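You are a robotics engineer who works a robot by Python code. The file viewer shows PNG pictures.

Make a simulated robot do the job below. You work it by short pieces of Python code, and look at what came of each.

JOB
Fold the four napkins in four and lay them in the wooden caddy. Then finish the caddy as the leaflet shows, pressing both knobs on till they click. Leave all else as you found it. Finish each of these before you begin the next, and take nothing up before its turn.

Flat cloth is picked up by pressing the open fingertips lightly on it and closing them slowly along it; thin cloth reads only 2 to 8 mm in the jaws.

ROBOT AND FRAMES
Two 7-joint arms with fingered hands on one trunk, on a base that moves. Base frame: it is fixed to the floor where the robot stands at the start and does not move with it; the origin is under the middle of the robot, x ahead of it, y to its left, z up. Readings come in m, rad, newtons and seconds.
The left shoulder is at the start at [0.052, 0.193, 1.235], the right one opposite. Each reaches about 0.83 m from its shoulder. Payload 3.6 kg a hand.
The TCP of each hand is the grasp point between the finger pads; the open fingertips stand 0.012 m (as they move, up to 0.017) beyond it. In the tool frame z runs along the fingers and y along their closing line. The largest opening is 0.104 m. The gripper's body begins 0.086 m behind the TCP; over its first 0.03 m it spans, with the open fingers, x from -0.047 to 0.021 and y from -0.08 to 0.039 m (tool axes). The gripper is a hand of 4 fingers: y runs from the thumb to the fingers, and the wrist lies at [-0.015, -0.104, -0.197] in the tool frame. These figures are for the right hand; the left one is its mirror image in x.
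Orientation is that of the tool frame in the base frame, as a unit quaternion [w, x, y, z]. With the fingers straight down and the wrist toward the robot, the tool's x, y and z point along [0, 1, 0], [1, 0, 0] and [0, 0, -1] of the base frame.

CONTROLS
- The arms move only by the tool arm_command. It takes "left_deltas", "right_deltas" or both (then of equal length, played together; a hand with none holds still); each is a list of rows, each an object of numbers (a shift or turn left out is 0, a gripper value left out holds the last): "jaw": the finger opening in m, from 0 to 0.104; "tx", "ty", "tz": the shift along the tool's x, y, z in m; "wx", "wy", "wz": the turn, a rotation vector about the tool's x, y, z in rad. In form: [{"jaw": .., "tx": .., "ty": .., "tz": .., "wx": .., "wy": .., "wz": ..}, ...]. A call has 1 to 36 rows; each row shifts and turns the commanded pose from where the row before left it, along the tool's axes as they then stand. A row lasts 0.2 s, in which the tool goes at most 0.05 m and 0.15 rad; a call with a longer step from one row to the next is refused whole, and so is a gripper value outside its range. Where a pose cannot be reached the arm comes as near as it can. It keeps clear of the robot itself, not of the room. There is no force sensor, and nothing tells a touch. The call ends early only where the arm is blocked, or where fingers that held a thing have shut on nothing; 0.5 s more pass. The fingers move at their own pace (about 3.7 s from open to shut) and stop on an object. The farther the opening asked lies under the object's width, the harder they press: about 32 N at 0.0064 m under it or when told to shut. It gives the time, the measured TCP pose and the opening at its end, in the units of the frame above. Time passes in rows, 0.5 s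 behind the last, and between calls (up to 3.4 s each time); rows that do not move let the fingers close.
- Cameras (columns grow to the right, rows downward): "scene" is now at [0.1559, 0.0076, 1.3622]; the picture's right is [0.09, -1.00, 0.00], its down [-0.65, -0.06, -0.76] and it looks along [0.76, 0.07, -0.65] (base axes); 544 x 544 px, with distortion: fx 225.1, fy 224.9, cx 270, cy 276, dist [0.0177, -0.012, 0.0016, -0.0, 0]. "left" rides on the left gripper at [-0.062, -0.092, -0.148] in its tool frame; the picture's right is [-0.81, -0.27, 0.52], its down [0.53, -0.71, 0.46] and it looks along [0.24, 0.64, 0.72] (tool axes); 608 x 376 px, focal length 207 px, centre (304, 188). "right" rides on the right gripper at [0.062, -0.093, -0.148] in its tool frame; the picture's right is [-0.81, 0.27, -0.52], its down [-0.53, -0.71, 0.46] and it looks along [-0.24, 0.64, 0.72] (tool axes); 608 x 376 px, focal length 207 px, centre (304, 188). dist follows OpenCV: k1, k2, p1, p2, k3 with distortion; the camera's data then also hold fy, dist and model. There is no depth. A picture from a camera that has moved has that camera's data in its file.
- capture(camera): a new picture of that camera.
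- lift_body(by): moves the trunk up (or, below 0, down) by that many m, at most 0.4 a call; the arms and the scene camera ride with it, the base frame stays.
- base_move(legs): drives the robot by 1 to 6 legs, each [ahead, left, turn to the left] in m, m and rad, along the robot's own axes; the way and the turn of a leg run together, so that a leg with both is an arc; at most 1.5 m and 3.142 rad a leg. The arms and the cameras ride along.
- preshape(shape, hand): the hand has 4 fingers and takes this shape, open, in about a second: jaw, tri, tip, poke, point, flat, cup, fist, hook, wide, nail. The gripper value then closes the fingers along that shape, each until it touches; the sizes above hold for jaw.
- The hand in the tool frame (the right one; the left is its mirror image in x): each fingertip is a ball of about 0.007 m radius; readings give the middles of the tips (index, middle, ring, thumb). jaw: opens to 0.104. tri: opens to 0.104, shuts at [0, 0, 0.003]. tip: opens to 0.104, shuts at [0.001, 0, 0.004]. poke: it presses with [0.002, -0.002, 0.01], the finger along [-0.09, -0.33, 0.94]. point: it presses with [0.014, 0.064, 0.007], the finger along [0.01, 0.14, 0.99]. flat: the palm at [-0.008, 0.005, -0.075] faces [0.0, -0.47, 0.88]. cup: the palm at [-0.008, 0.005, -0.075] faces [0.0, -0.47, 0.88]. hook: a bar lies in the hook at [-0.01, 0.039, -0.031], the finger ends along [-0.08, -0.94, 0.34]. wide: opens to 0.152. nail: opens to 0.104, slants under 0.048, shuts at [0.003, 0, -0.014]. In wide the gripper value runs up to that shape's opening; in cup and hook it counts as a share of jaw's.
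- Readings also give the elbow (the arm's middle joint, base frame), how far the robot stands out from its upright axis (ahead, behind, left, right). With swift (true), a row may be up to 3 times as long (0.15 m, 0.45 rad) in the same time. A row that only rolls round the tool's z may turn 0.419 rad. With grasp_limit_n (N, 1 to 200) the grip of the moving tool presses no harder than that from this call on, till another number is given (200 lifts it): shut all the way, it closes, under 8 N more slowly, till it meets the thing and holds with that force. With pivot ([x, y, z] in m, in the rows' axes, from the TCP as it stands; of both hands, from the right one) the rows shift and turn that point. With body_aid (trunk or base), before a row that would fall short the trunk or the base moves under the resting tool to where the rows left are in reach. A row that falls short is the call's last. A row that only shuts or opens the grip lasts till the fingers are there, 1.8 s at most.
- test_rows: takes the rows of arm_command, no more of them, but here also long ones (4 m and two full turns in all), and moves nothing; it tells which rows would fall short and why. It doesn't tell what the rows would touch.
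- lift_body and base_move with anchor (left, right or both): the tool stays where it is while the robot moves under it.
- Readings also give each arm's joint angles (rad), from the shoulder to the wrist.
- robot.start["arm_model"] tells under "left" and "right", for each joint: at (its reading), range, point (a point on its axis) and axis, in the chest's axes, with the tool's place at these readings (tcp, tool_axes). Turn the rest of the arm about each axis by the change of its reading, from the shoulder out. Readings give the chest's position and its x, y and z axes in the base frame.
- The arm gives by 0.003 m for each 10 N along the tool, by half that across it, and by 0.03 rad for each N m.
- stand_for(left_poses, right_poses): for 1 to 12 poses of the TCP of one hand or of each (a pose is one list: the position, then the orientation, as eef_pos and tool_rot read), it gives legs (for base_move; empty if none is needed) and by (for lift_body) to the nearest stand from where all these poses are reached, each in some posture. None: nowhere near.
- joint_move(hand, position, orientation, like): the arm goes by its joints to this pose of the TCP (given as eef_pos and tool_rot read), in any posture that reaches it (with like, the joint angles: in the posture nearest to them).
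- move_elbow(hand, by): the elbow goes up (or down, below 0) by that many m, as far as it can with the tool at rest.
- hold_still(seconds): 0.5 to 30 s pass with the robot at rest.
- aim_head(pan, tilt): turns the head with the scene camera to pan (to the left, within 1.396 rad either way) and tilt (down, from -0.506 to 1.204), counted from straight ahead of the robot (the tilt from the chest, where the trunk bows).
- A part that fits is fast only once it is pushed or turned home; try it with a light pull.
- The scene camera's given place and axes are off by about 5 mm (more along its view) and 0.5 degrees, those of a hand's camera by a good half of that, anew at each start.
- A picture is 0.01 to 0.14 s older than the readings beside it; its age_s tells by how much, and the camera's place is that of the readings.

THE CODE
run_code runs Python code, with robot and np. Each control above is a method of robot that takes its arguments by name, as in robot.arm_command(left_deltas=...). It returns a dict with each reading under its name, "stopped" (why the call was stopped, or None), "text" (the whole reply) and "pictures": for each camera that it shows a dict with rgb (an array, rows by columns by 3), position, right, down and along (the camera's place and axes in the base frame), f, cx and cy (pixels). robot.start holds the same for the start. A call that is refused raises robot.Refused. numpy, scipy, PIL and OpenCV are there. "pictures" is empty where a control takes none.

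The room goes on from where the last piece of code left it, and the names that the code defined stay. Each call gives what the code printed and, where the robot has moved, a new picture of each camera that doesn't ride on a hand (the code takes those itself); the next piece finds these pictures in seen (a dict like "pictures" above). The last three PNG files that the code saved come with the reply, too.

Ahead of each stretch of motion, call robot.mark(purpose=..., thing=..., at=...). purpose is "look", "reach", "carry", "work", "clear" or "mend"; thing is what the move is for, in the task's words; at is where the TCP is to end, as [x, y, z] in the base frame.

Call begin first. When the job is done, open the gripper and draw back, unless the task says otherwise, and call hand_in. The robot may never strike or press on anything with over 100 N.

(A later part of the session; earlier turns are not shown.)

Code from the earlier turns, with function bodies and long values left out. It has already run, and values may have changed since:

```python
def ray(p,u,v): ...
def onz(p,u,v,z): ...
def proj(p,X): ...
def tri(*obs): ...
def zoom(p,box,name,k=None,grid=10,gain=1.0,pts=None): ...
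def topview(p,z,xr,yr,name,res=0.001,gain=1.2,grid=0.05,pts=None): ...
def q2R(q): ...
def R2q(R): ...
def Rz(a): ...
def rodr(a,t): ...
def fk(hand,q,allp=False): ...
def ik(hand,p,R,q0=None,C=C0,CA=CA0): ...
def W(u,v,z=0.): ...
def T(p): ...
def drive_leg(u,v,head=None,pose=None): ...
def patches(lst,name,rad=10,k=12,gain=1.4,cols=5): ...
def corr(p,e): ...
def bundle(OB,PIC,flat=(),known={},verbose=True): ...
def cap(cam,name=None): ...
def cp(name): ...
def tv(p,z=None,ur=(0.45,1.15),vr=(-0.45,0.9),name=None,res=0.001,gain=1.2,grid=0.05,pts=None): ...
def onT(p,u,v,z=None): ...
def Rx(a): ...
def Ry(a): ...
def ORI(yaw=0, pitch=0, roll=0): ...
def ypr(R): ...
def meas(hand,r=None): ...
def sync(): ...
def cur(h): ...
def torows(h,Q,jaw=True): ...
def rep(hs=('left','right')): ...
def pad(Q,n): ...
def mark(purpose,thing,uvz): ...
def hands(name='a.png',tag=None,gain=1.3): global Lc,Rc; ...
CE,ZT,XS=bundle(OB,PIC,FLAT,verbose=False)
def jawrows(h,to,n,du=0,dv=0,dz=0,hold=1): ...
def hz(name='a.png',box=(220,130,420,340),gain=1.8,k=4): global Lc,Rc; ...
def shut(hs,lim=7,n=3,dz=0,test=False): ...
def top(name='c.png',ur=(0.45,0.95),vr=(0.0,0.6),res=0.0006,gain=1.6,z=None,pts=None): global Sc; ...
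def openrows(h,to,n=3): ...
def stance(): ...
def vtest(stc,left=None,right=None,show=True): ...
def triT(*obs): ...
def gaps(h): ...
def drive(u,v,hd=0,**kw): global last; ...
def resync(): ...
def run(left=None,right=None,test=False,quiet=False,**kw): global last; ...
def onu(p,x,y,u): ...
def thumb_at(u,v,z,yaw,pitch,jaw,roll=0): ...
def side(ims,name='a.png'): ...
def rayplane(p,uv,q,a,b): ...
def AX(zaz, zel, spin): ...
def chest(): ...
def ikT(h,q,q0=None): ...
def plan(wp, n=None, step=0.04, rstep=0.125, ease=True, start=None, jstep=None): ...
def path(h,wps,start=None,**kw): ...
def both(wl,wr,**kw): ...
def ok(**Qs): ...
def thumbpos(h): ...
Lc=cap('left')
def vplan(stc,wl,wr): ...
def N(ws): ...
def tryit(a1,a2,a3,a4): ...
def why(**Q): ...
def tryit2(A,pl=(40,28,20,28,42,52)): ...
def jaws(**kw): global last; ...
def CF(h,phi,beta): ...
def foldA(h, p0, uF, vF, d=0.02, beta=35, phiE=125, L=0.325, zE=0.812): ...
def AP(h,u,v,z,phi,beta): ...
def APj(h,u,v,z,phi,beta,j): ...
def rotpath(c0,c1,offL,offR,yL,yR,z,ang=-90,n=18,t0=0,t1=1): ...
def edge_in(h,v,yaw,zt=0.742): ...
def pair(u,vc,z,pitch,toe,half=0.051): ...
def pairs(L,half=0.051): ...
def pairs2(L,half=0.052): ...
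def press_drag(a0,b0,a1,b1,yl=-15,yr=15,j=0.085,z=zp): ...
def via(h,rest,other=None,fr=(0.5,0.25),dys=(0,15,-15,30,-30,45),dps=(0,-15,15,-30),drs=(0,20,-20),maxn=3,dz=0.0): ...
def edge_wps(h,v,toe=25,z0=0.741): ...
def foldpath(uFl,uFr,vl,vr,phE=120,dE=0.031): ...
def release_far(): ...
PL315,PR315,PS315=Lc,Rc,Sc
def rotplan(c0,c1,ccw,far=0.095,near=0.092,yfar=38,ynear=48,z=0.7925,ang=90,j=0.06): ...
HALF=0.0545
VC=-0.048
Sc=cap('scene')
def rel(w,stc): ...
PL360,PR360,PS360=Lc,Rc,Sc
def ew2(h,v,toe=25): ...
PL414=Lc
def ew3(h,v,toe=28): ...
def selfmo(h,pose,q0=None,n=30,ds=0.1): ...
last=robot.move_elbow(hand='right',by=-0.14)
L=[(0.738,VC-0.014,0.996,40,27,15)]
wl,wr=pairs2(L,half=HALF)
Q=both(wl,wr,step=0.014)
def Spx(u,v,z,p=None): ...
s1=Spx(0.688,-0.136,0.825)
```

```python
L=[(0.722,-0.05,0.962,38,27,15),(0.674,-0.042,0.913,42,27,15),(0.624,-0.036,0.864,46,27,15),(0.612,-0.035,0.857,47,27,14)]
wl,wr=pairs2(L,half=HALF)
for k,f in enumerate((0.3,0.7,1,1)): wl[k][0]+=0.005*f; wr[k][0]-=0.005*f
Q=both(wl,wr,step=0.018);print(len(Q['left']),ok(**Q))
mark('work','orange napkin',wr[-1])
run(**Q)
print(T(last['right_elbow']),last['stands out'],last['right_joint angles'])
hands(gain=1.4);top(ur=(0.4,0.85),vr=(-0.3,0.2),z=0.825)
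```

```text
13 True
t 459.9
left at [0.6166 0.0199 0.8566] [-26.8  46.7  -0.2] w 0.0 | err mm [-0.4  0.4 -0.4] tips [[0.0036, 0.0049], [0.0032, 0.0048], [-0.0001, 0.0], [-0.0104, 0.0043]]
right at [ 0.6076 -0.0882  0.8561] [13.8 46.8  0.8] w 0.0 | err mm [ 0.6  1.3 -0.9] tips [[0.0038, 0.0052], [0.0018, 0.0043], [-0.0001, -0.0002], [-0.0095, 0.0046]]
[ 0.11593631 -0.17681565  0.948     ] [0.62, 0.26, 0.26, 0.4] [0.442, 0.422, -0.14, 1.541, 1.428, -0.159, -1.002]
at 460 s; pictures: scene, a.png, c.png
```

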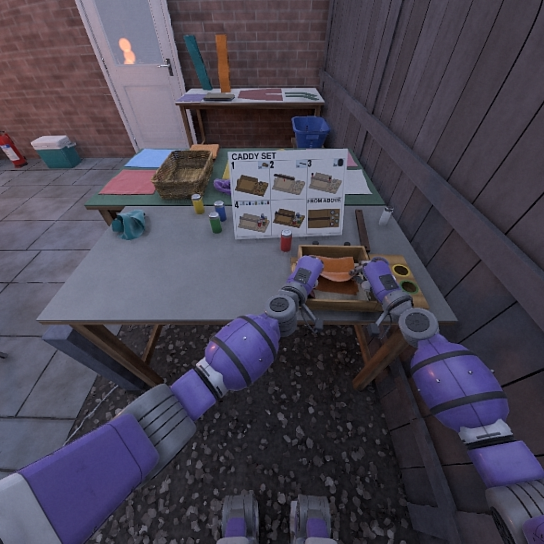

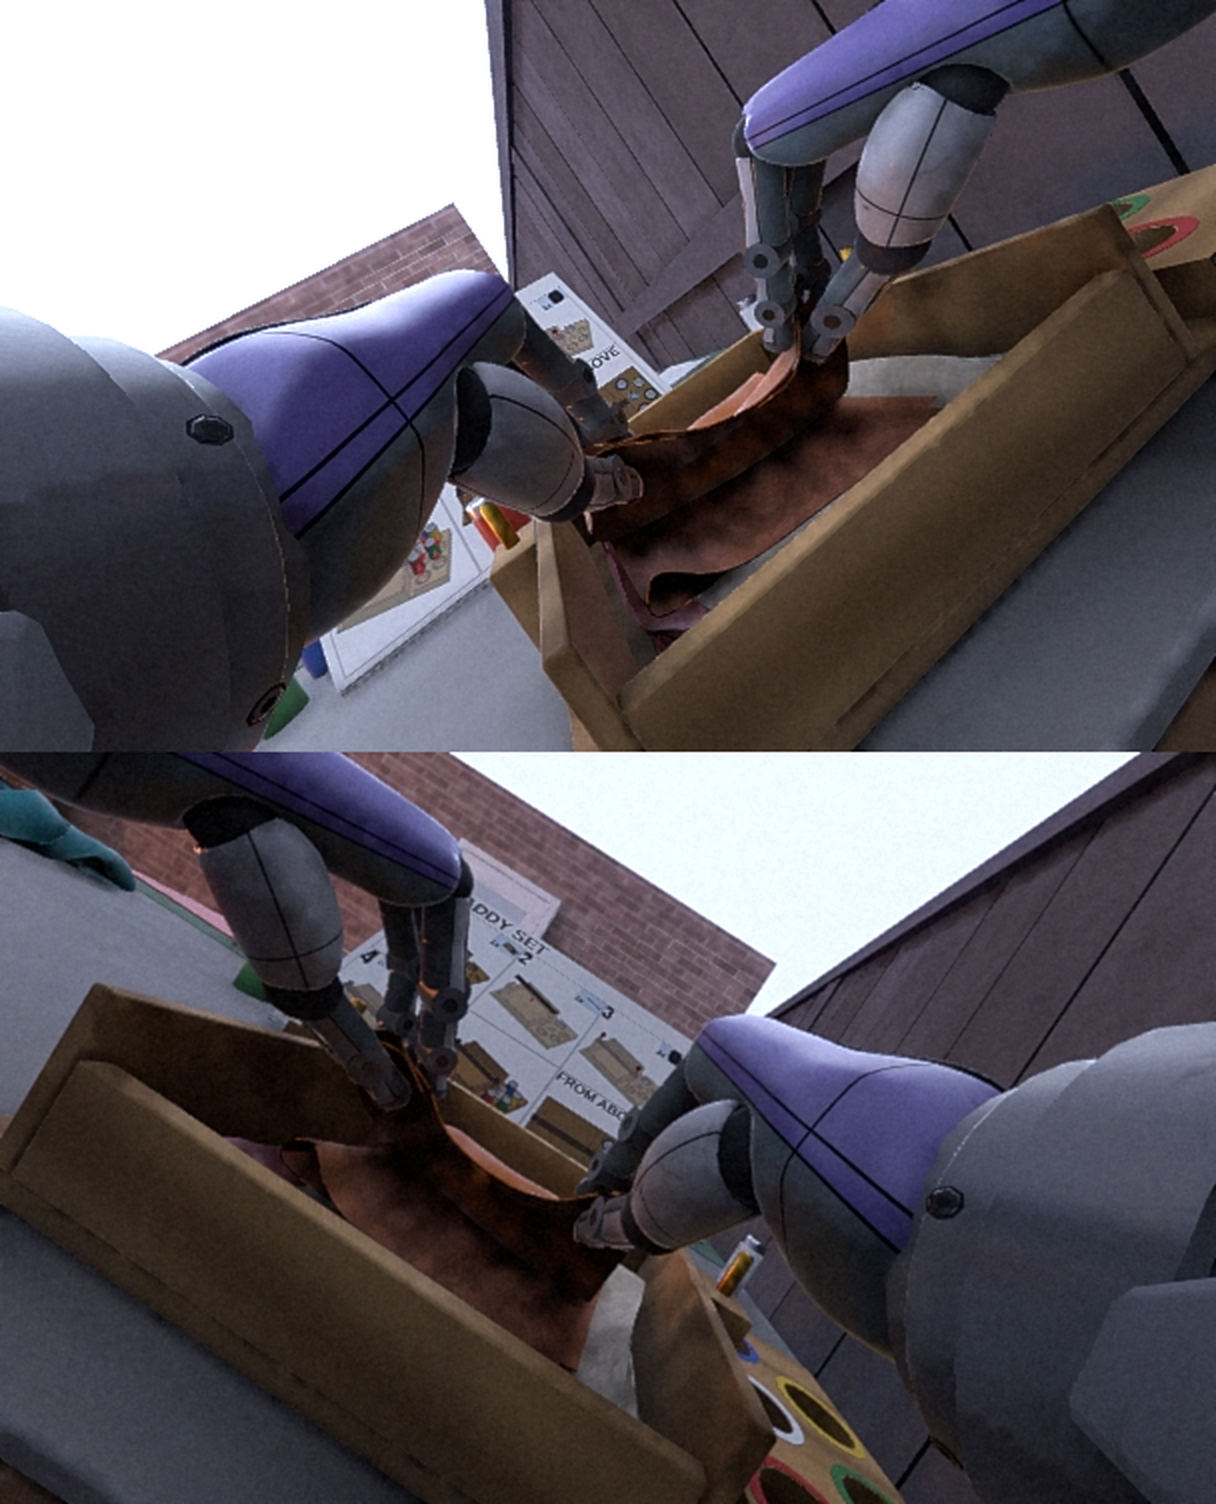

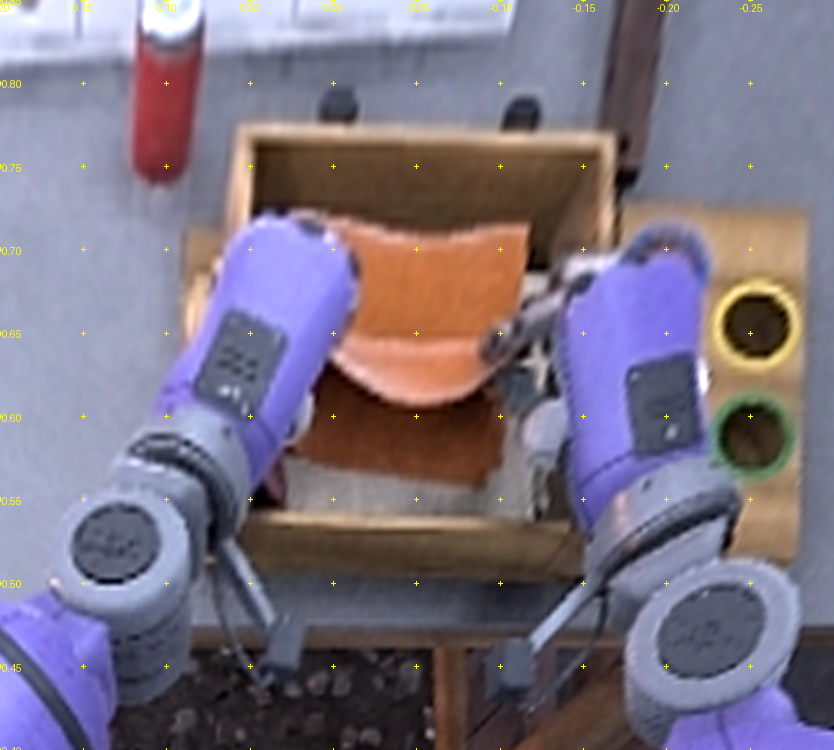

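```python
def release_near(seq=[(-0.017,0.005,0.012,0.026),(-0.042,0.015,0.032,0.032),(-0.07,0.03,0.06,0.04)]):
    cl,cr=cur('left'),cur('right')
    wl=[[cl[0]+du,cl[1]+dv,cl[2]+dz,cl[3],cl[4],0,j] for du,dv,dz,j in seq]
    wr=[[cr[0]+du,cr[1]-dv*0.3,cr[2]+dz,cr[3],cr[4],0,j] for du,dv,dz,j in seq]
    Q=both(wl,wr)
    for h in Q:
        for row in Q[h]: row[6]=max(row[6],0.024)
    return dict(left=np.vstack([openrows('left',0.02,1),Q['left']]),right=np.vstack([openrows('right',0.02,1),Q['right']]))
R_=release_near()
mark('clear','orange napkin',R_['right'][-1])
run(**R_)
print(T(last['right_elbow']), last['stands out'])
hands();top(ur=(0.45,0.85),vr=(-0.3,0.2),z=0.825)
```

```text
t 462.0
left at [0.5464 0.0495 0.9161] [-27.   46.6  -0.1] w 0.0392 | err mm [-0.6 -0.  -0.9] tips [[0.027, 0.0034], [0.0269, 0.0038], [0.0275, -0.0004], [-0.0285, 0.0024]]
right at [ 0.5375 -0.0977  0.9154] [13.9 47.1  0.4] w 0.0392 | err mm [ 0.5  0.8 -1.6] tips [[0.0271, 0.0039], [0.0277, 0.0038], [0.0276, 0.0002], [-0.0281, 0.0029]]
[ 0.04488891 -0.15462854  0.937     ] [0.57, 0.26, 0.33, 0.39]
at 462 s; pictures: scene, a.png, c.png
```

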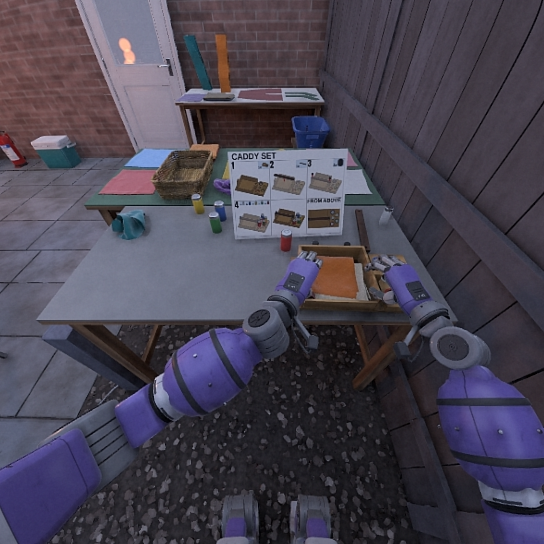

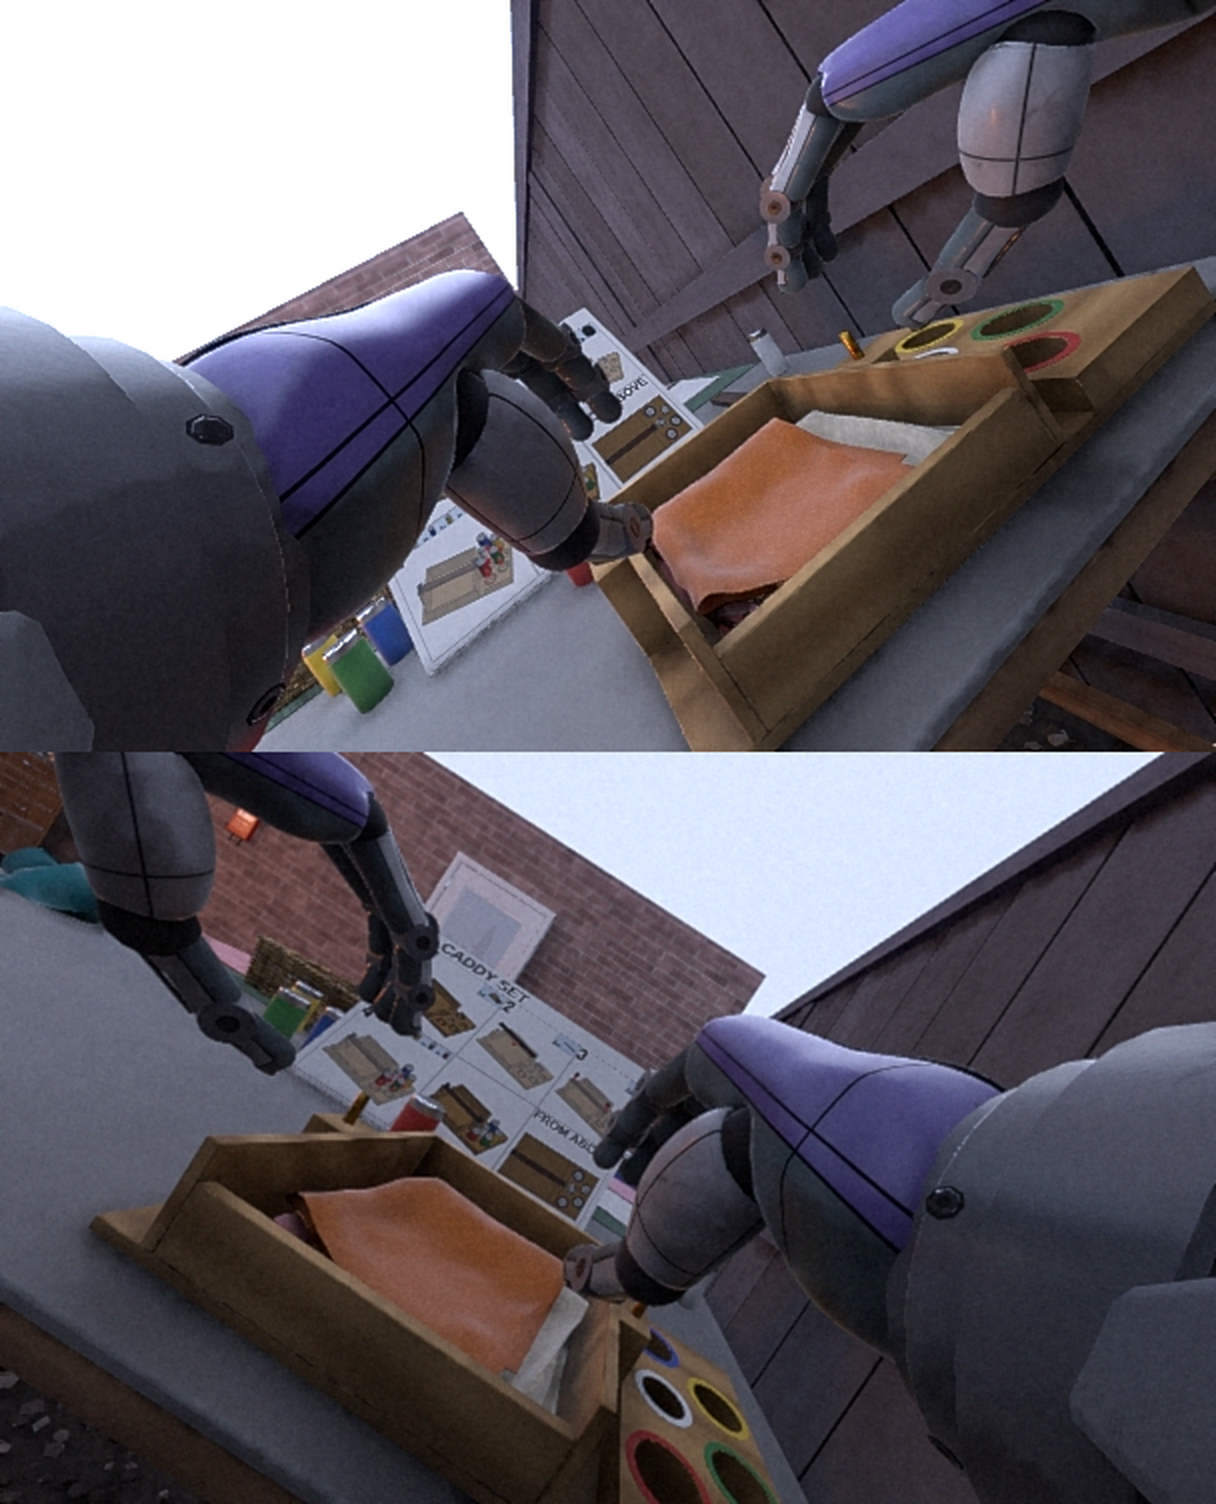

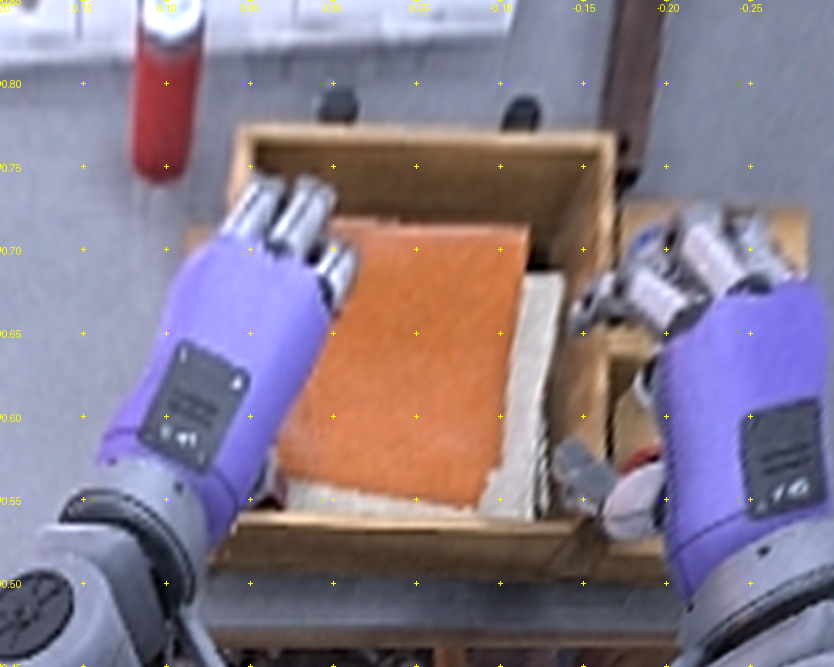

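```python
zoom(PL414,(30,0,210,125),'a.png',gain=1.6)
zoom(PS360,(180,230,250,285),'b.png',gain=1.4)
zoom(Sc,(100,195,160,250),'c.png',gain=1.4)
tv(PL414,ur=(0.82,1.08),vr=(0.62,0.86),res=0.0003,name='d.png',gain=1.6,z=ZT+0.02)
```

```text
at 462 s; pictures: b.png, c.png, d.png
```

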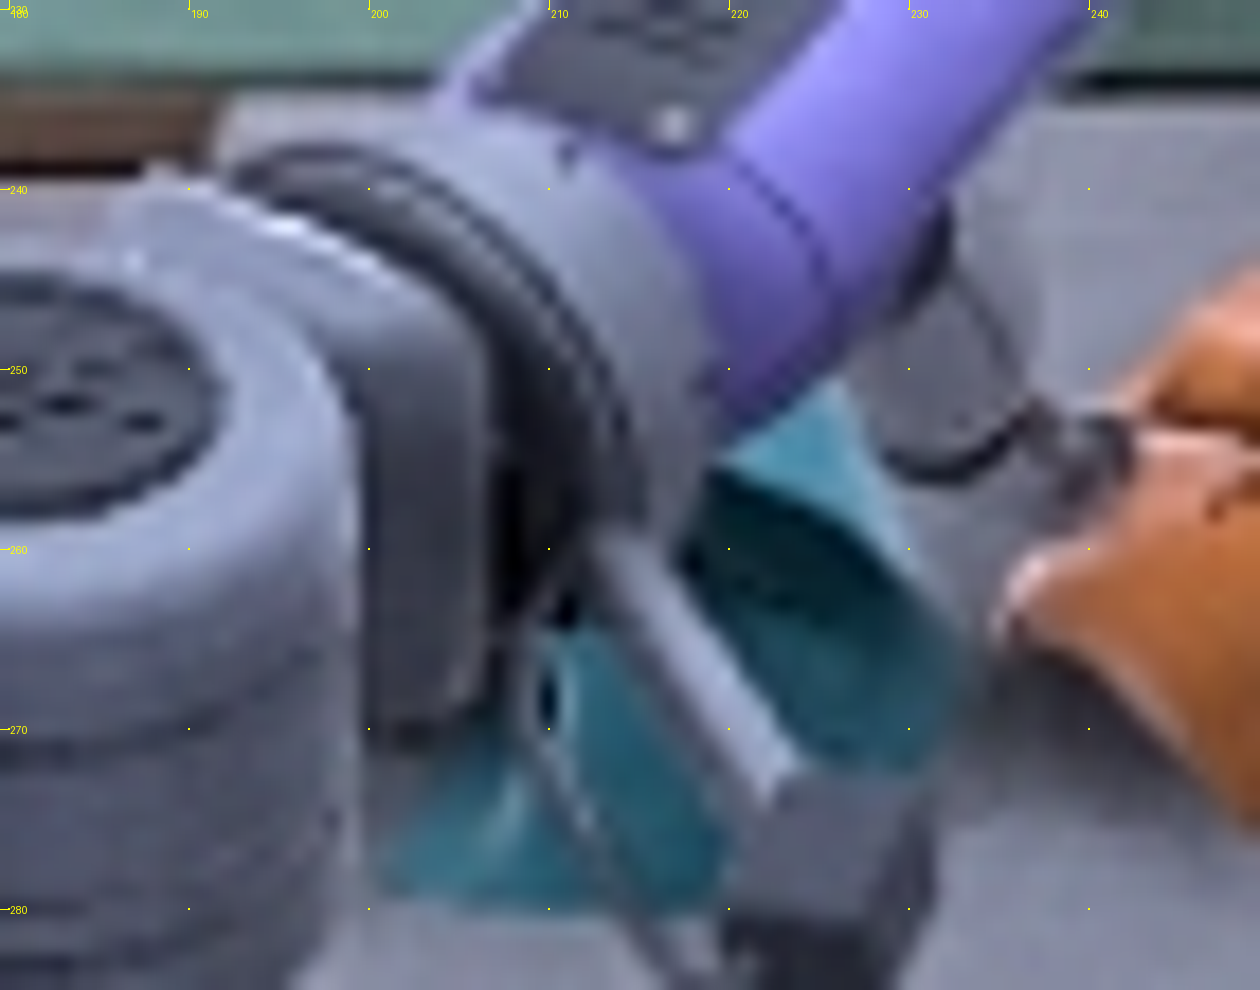

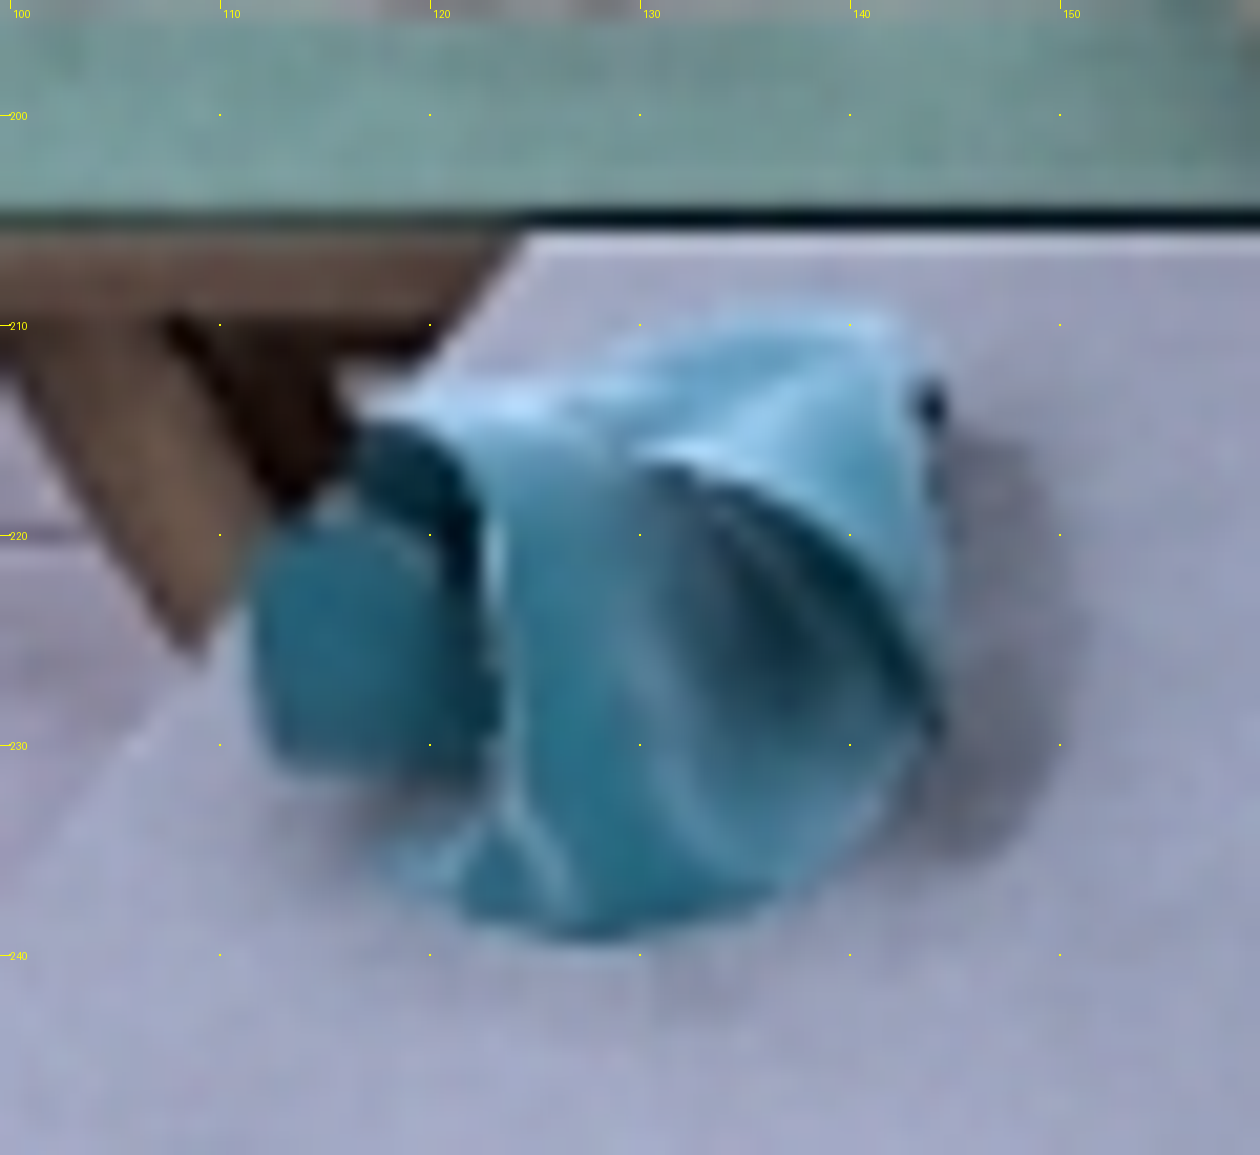

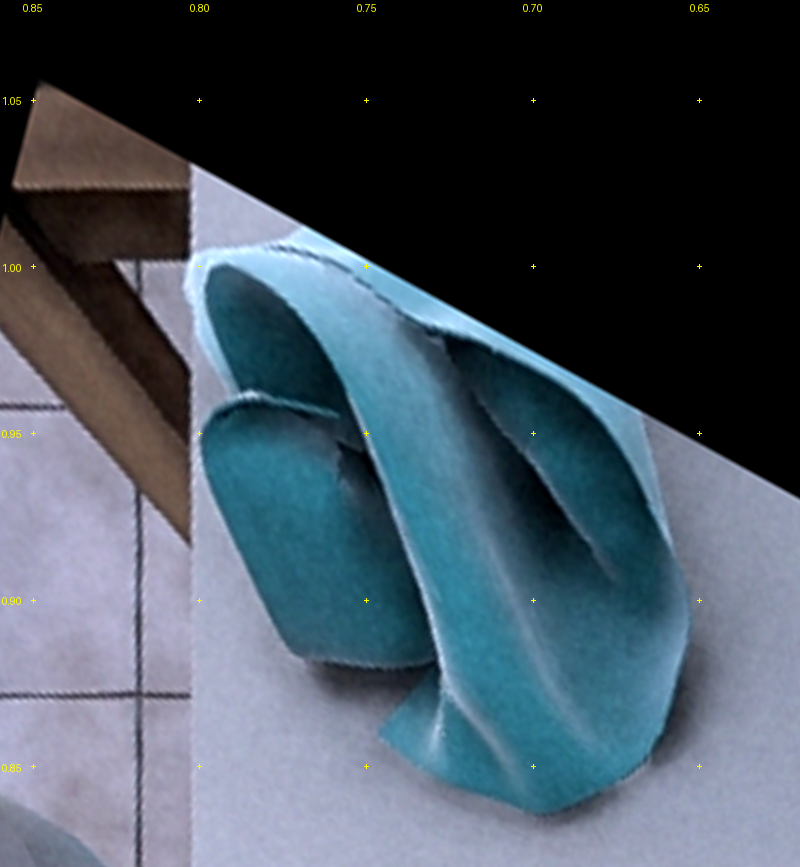

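```python
zoom(PL414,(30,0,210,125),'a.png',gain=1.7)
zoom(PR315,(70,0,210,85),'b.png',gain=1.7)
zoom(PL315,(180,70,300,165),'c.png',gain=1.5)
print(triT((PL414,122.5,107.5),(PR360,116.5,114),(PR315,112,50)))
```

```text
(array([0.8884, 0.7714, 0.7623]), [0.0072, 0.0063, 0.0013])
at 462 s; pictures: a.png, b.png, c.png
```

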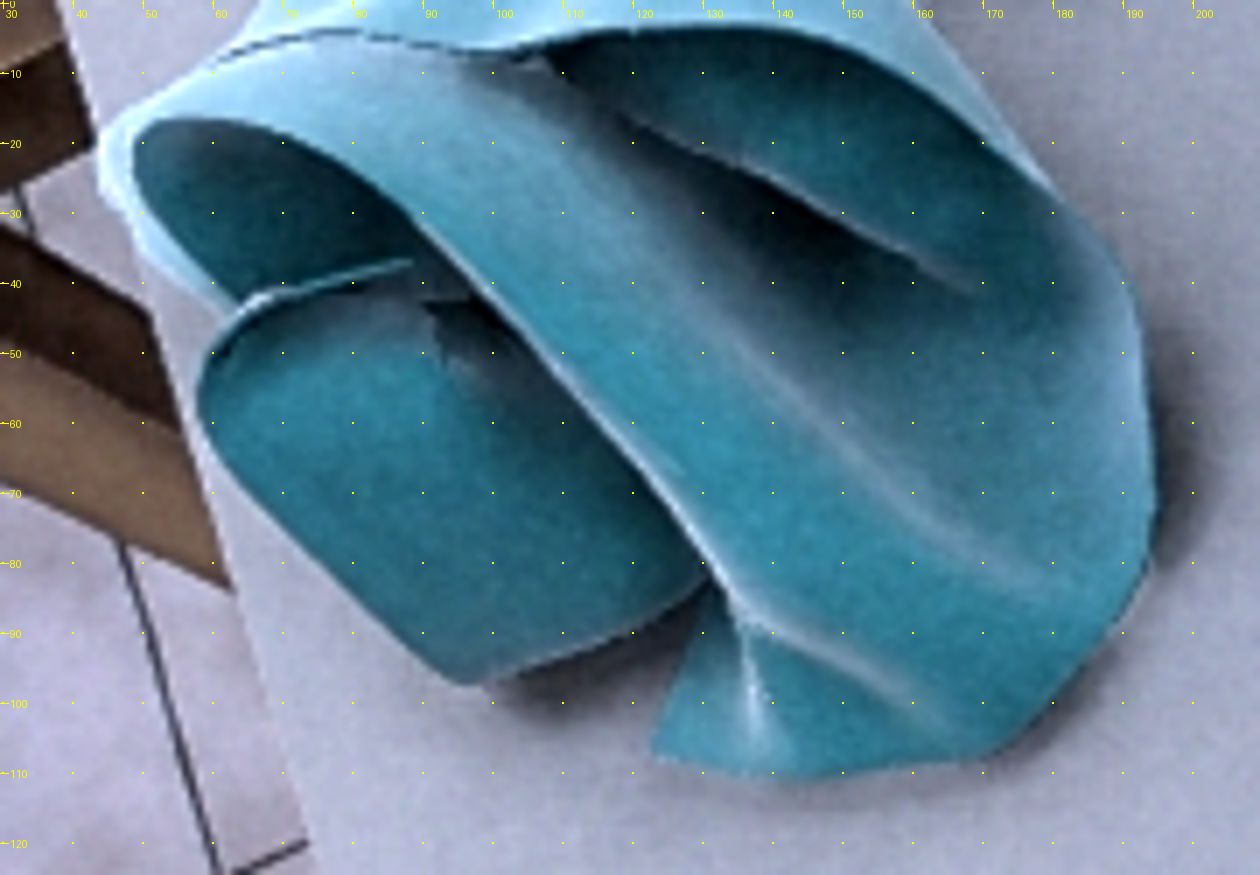

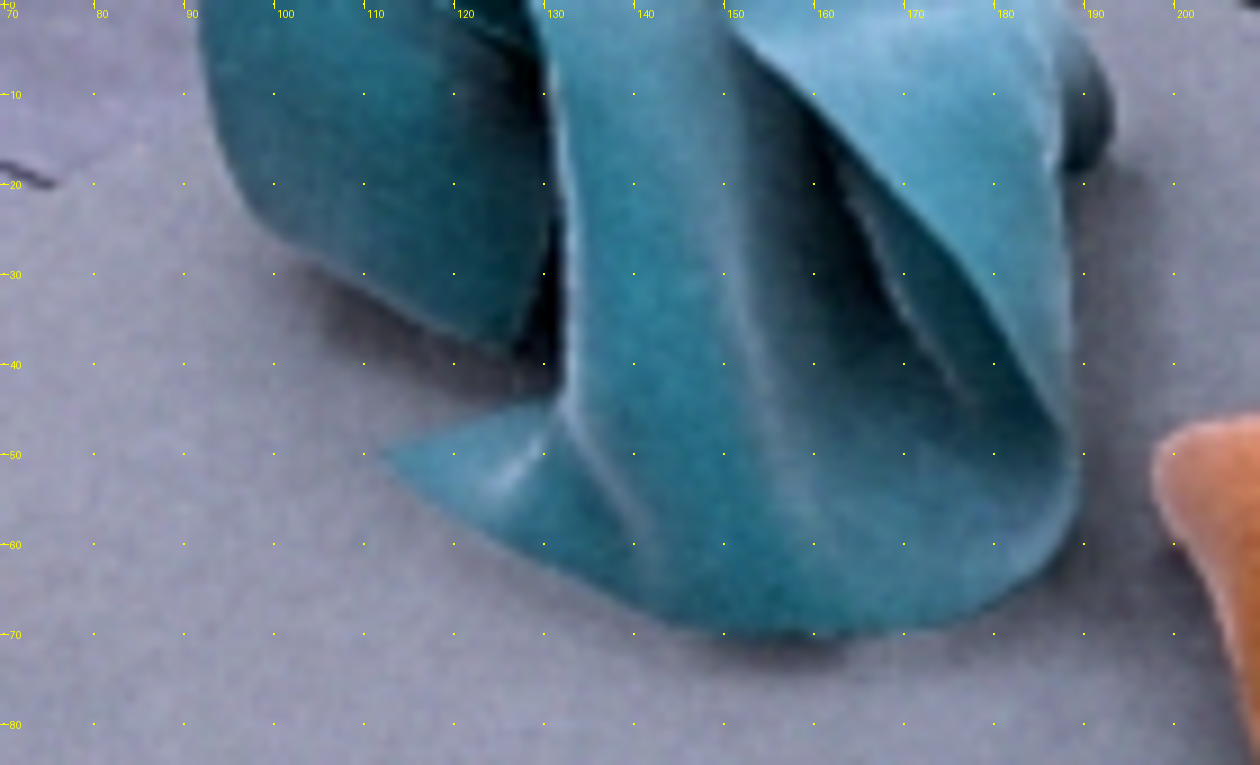

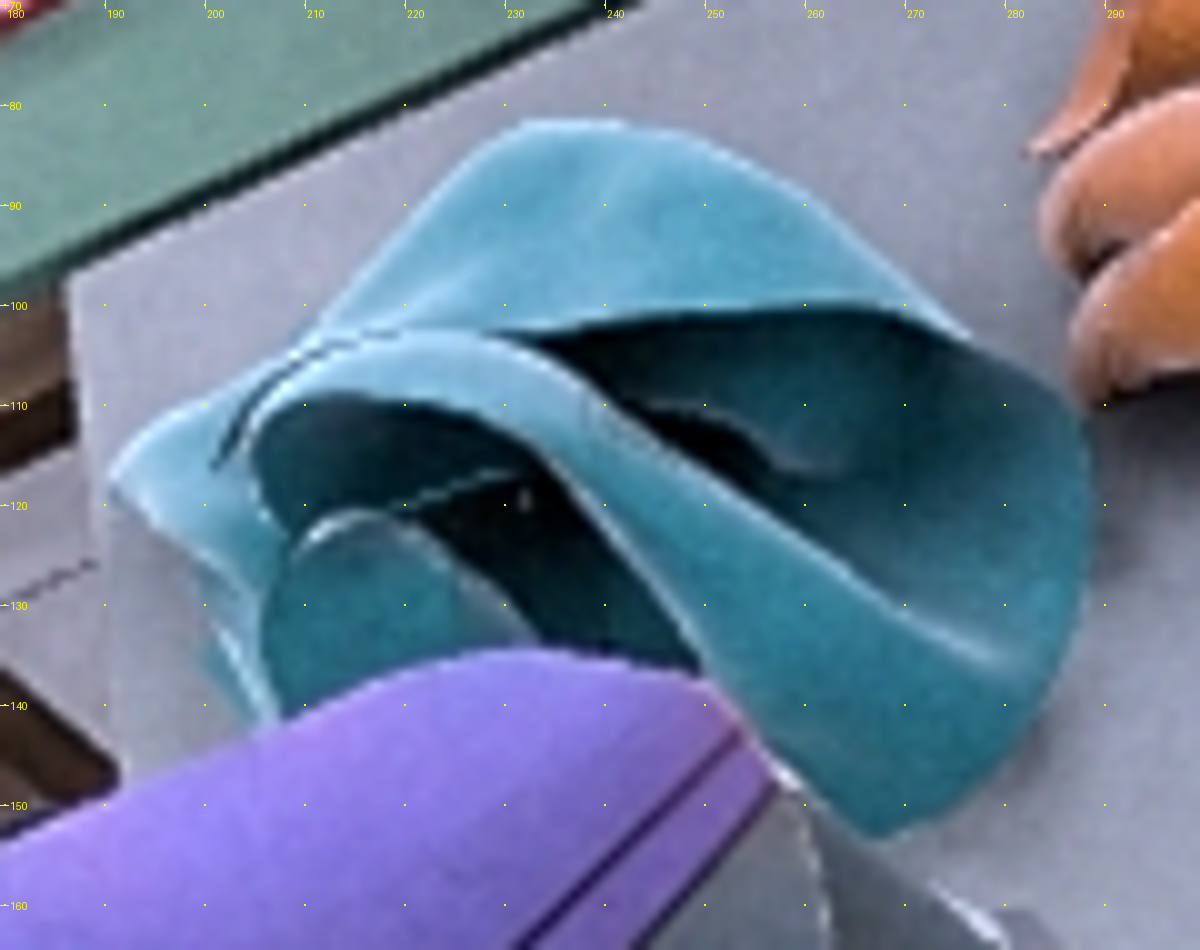

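```python
print(onT(PL414,122.5,107.5,ZT+0.004),onT(PL414,168,107,ZT+0.004),onT(PL414,193,75,ZT+0.006))
stc=(0.235,0.58,0);s=stance()
gl=[0.83,0.72,0.93,-10,12,0,0.02];gr=[0.80,0.54,0.95,28,25,0,0.05]
preL=rel(gl,stc);preR=rel(gr,stc);print(np.round(preL,3),np.round(preR,3))
Q=both([[0.54,0.12,0.965,-24,38,0,0.035],preL],[[0.54,-0.04,0.965,16,40,0,0.045],preR])
print(len(Q['left']),ok(**Q))
wl=[[0.876,0.717,0.80,-10,0,0],[0.876,0.717,0.7905,-10,0,0],[0.68,0.60,0.7905,-10,0,0]]
vtest(stc,left=[gl]+[w+[0] for w in wl],right=[gr]*4)
```

```text
[0.8743 0.7596 0.7867] [0.8506 0.7096 0.7867] [0.871  0.6694 0.7887]
[  0.612   0.28    0.93  -10.     12.      0.      0.02 ] [ 0.582  0.1    0.95  28.    25.     0.     0.05 ]
8 True
every row is in reach
at 462 s; pictures: scene
```

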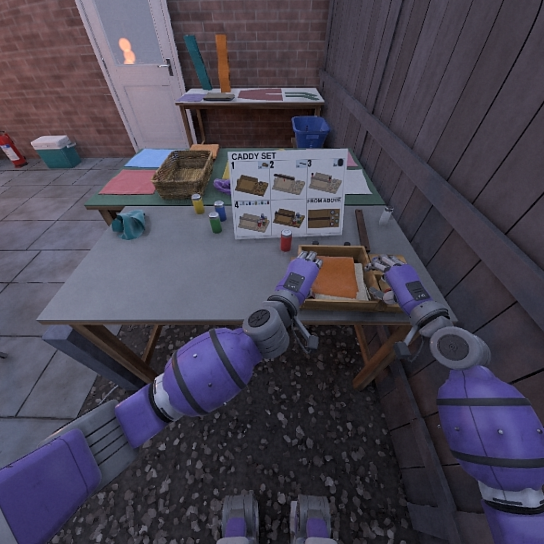

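```python
gr=[0.80,0.55,0.95,22,20,0,0.05];preR=rel(gr,stc)
Q=both([[0.54,0.12,0.965,-24,38,0,0.035],preL],[[0.545,-0.03,0.965,15,38,0,0.045],preR])
mark('reach','teal napkin',gl)
run(**Q)
print(T(last['right_elbow']))
drive(0.235,0.58,0)
print(np.round(cur('left'),3),np.round(cur('right'),3))
hands();top(ur=(0.7,1.1),vr=(0.45,0.9))
```

```text
t 464.1
left at [0.6125 0.2804 0.9297] [-10.3  11.6  -0.2] w 0.0241 | err mm [ 0.5  0.4 -0.3] tips [[0.0182, 0.0035], [0.019, 0.0042], [0.018, -0.0004], [-0.0197, 0.0029]]
right at [0.5818 0.1111 0.9506] [22.2 20.   0.2] w 0.0486 | err mm [-0.2  1.   0.6] tips [[0.0312, 0.0044], [0.0314, 0.0036], [0.0325, -0.0003], [-0.0327, 0.0027]]
[ 0.22206933 -0.10909725  0.964     ]
stopped None stance [ 0.239  0.573 -0.745] t 468.8
[  0.836   0.709   0.93  -10.909  11.687  -0.19    0.02 ] [ 0.804  0.54   0.95  21.474 20.043  0.33   0.05 ]
at 469 s; pictures: scene, a.png, c.png
```

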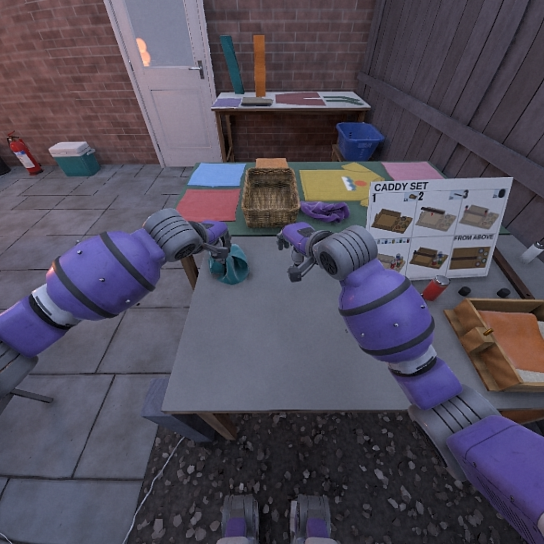

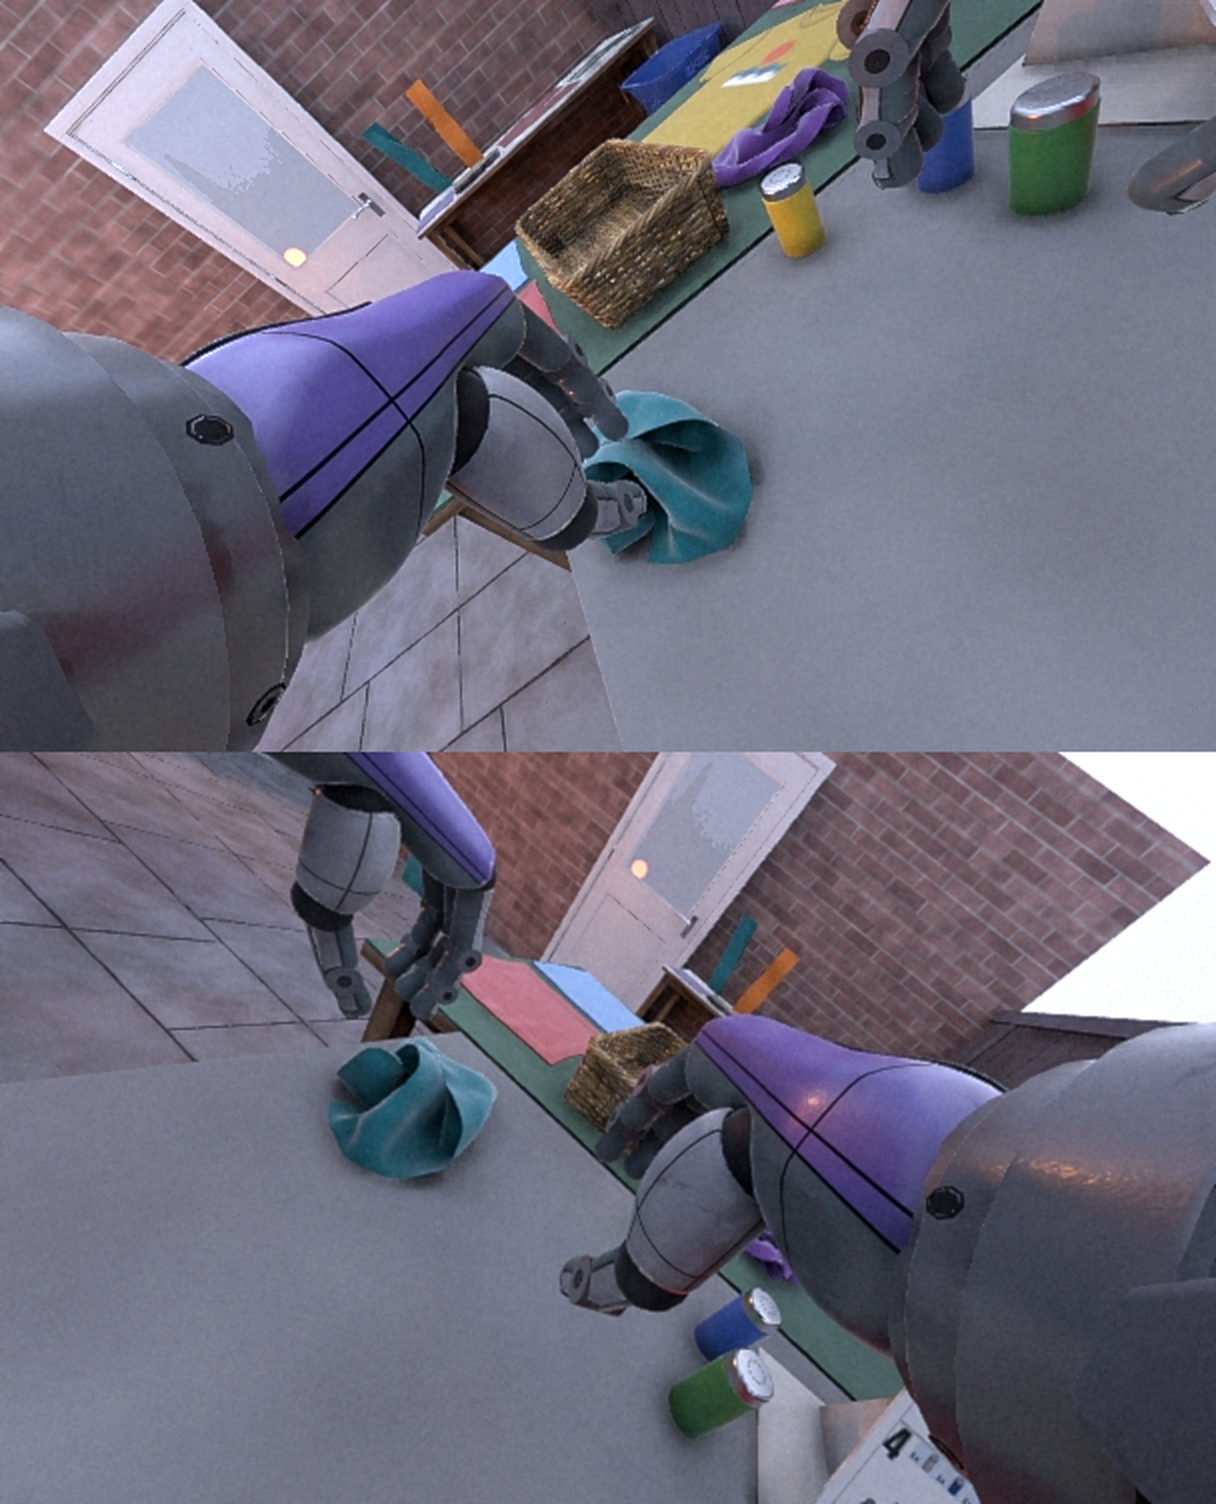

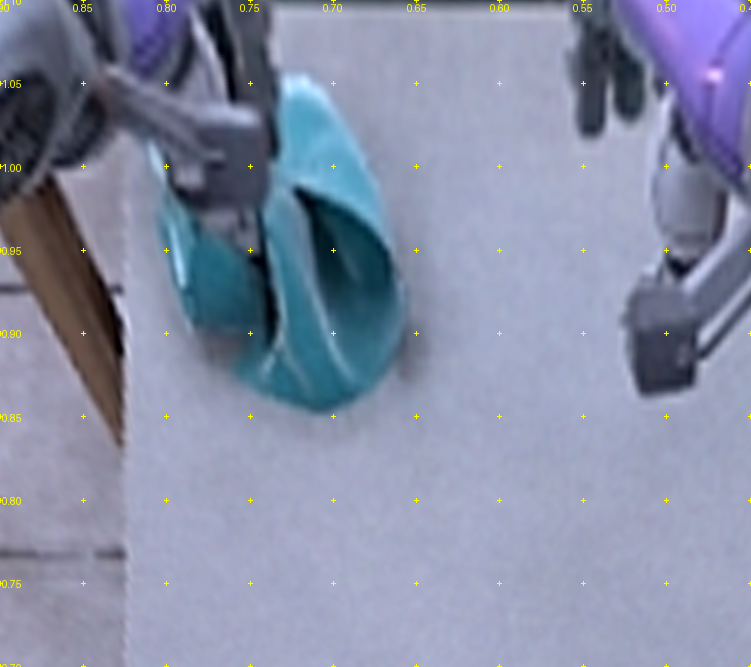

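```python
pl=[[0.872,0.712,0.84,-10,3,0,0.02],[0.880,0.712,0.802,-10,0,0,0.02],[0.880,0.712,0.7905,-10,0,0,0.02]]
mark('reach','teal napkin',pl[-1])
run(left=path('left',pl,step=0.03),quiet=True)
wl=[[0.78,0.68,0.7905,-10,0,0,0.02],[0.64,0.62,0.7905,-10,0,0,0.02]]
wr=[[0.76,0.49,0.945,24,20,0,0.05],[0.68,0.42,0.93,28,20,0,0.05]]
mark('work','teal napkin',wl[-1])
run(**both(wl,wr,step=0.025))
hands();top(ur=(0.5,1.0),vr=(0.35,0.85))
```

```text
t 473.5
left at [0.6423 0.6197 0.7931] [-10.2   0.7   0.1] w 0.0173 | err mm [ 2.3 -0.3  2.6] tips [[0.0161, 0.0041], [0.017, 0.0041], [0.018, -0.0004], [-0.0177, 0.0041]]
right at [0.6803 0.4205 0.9298] [28.  20.2 -0.2] w 0.0486 | err mm [ 0.3  0.5 -0.2] tips [[0.0312, 0.0044], [0.0314, 0.0036], [0.0325, -0.0003], [-0.0327, 0.0027]]
at 473 s; pictures: scene, a.png, c.png
```

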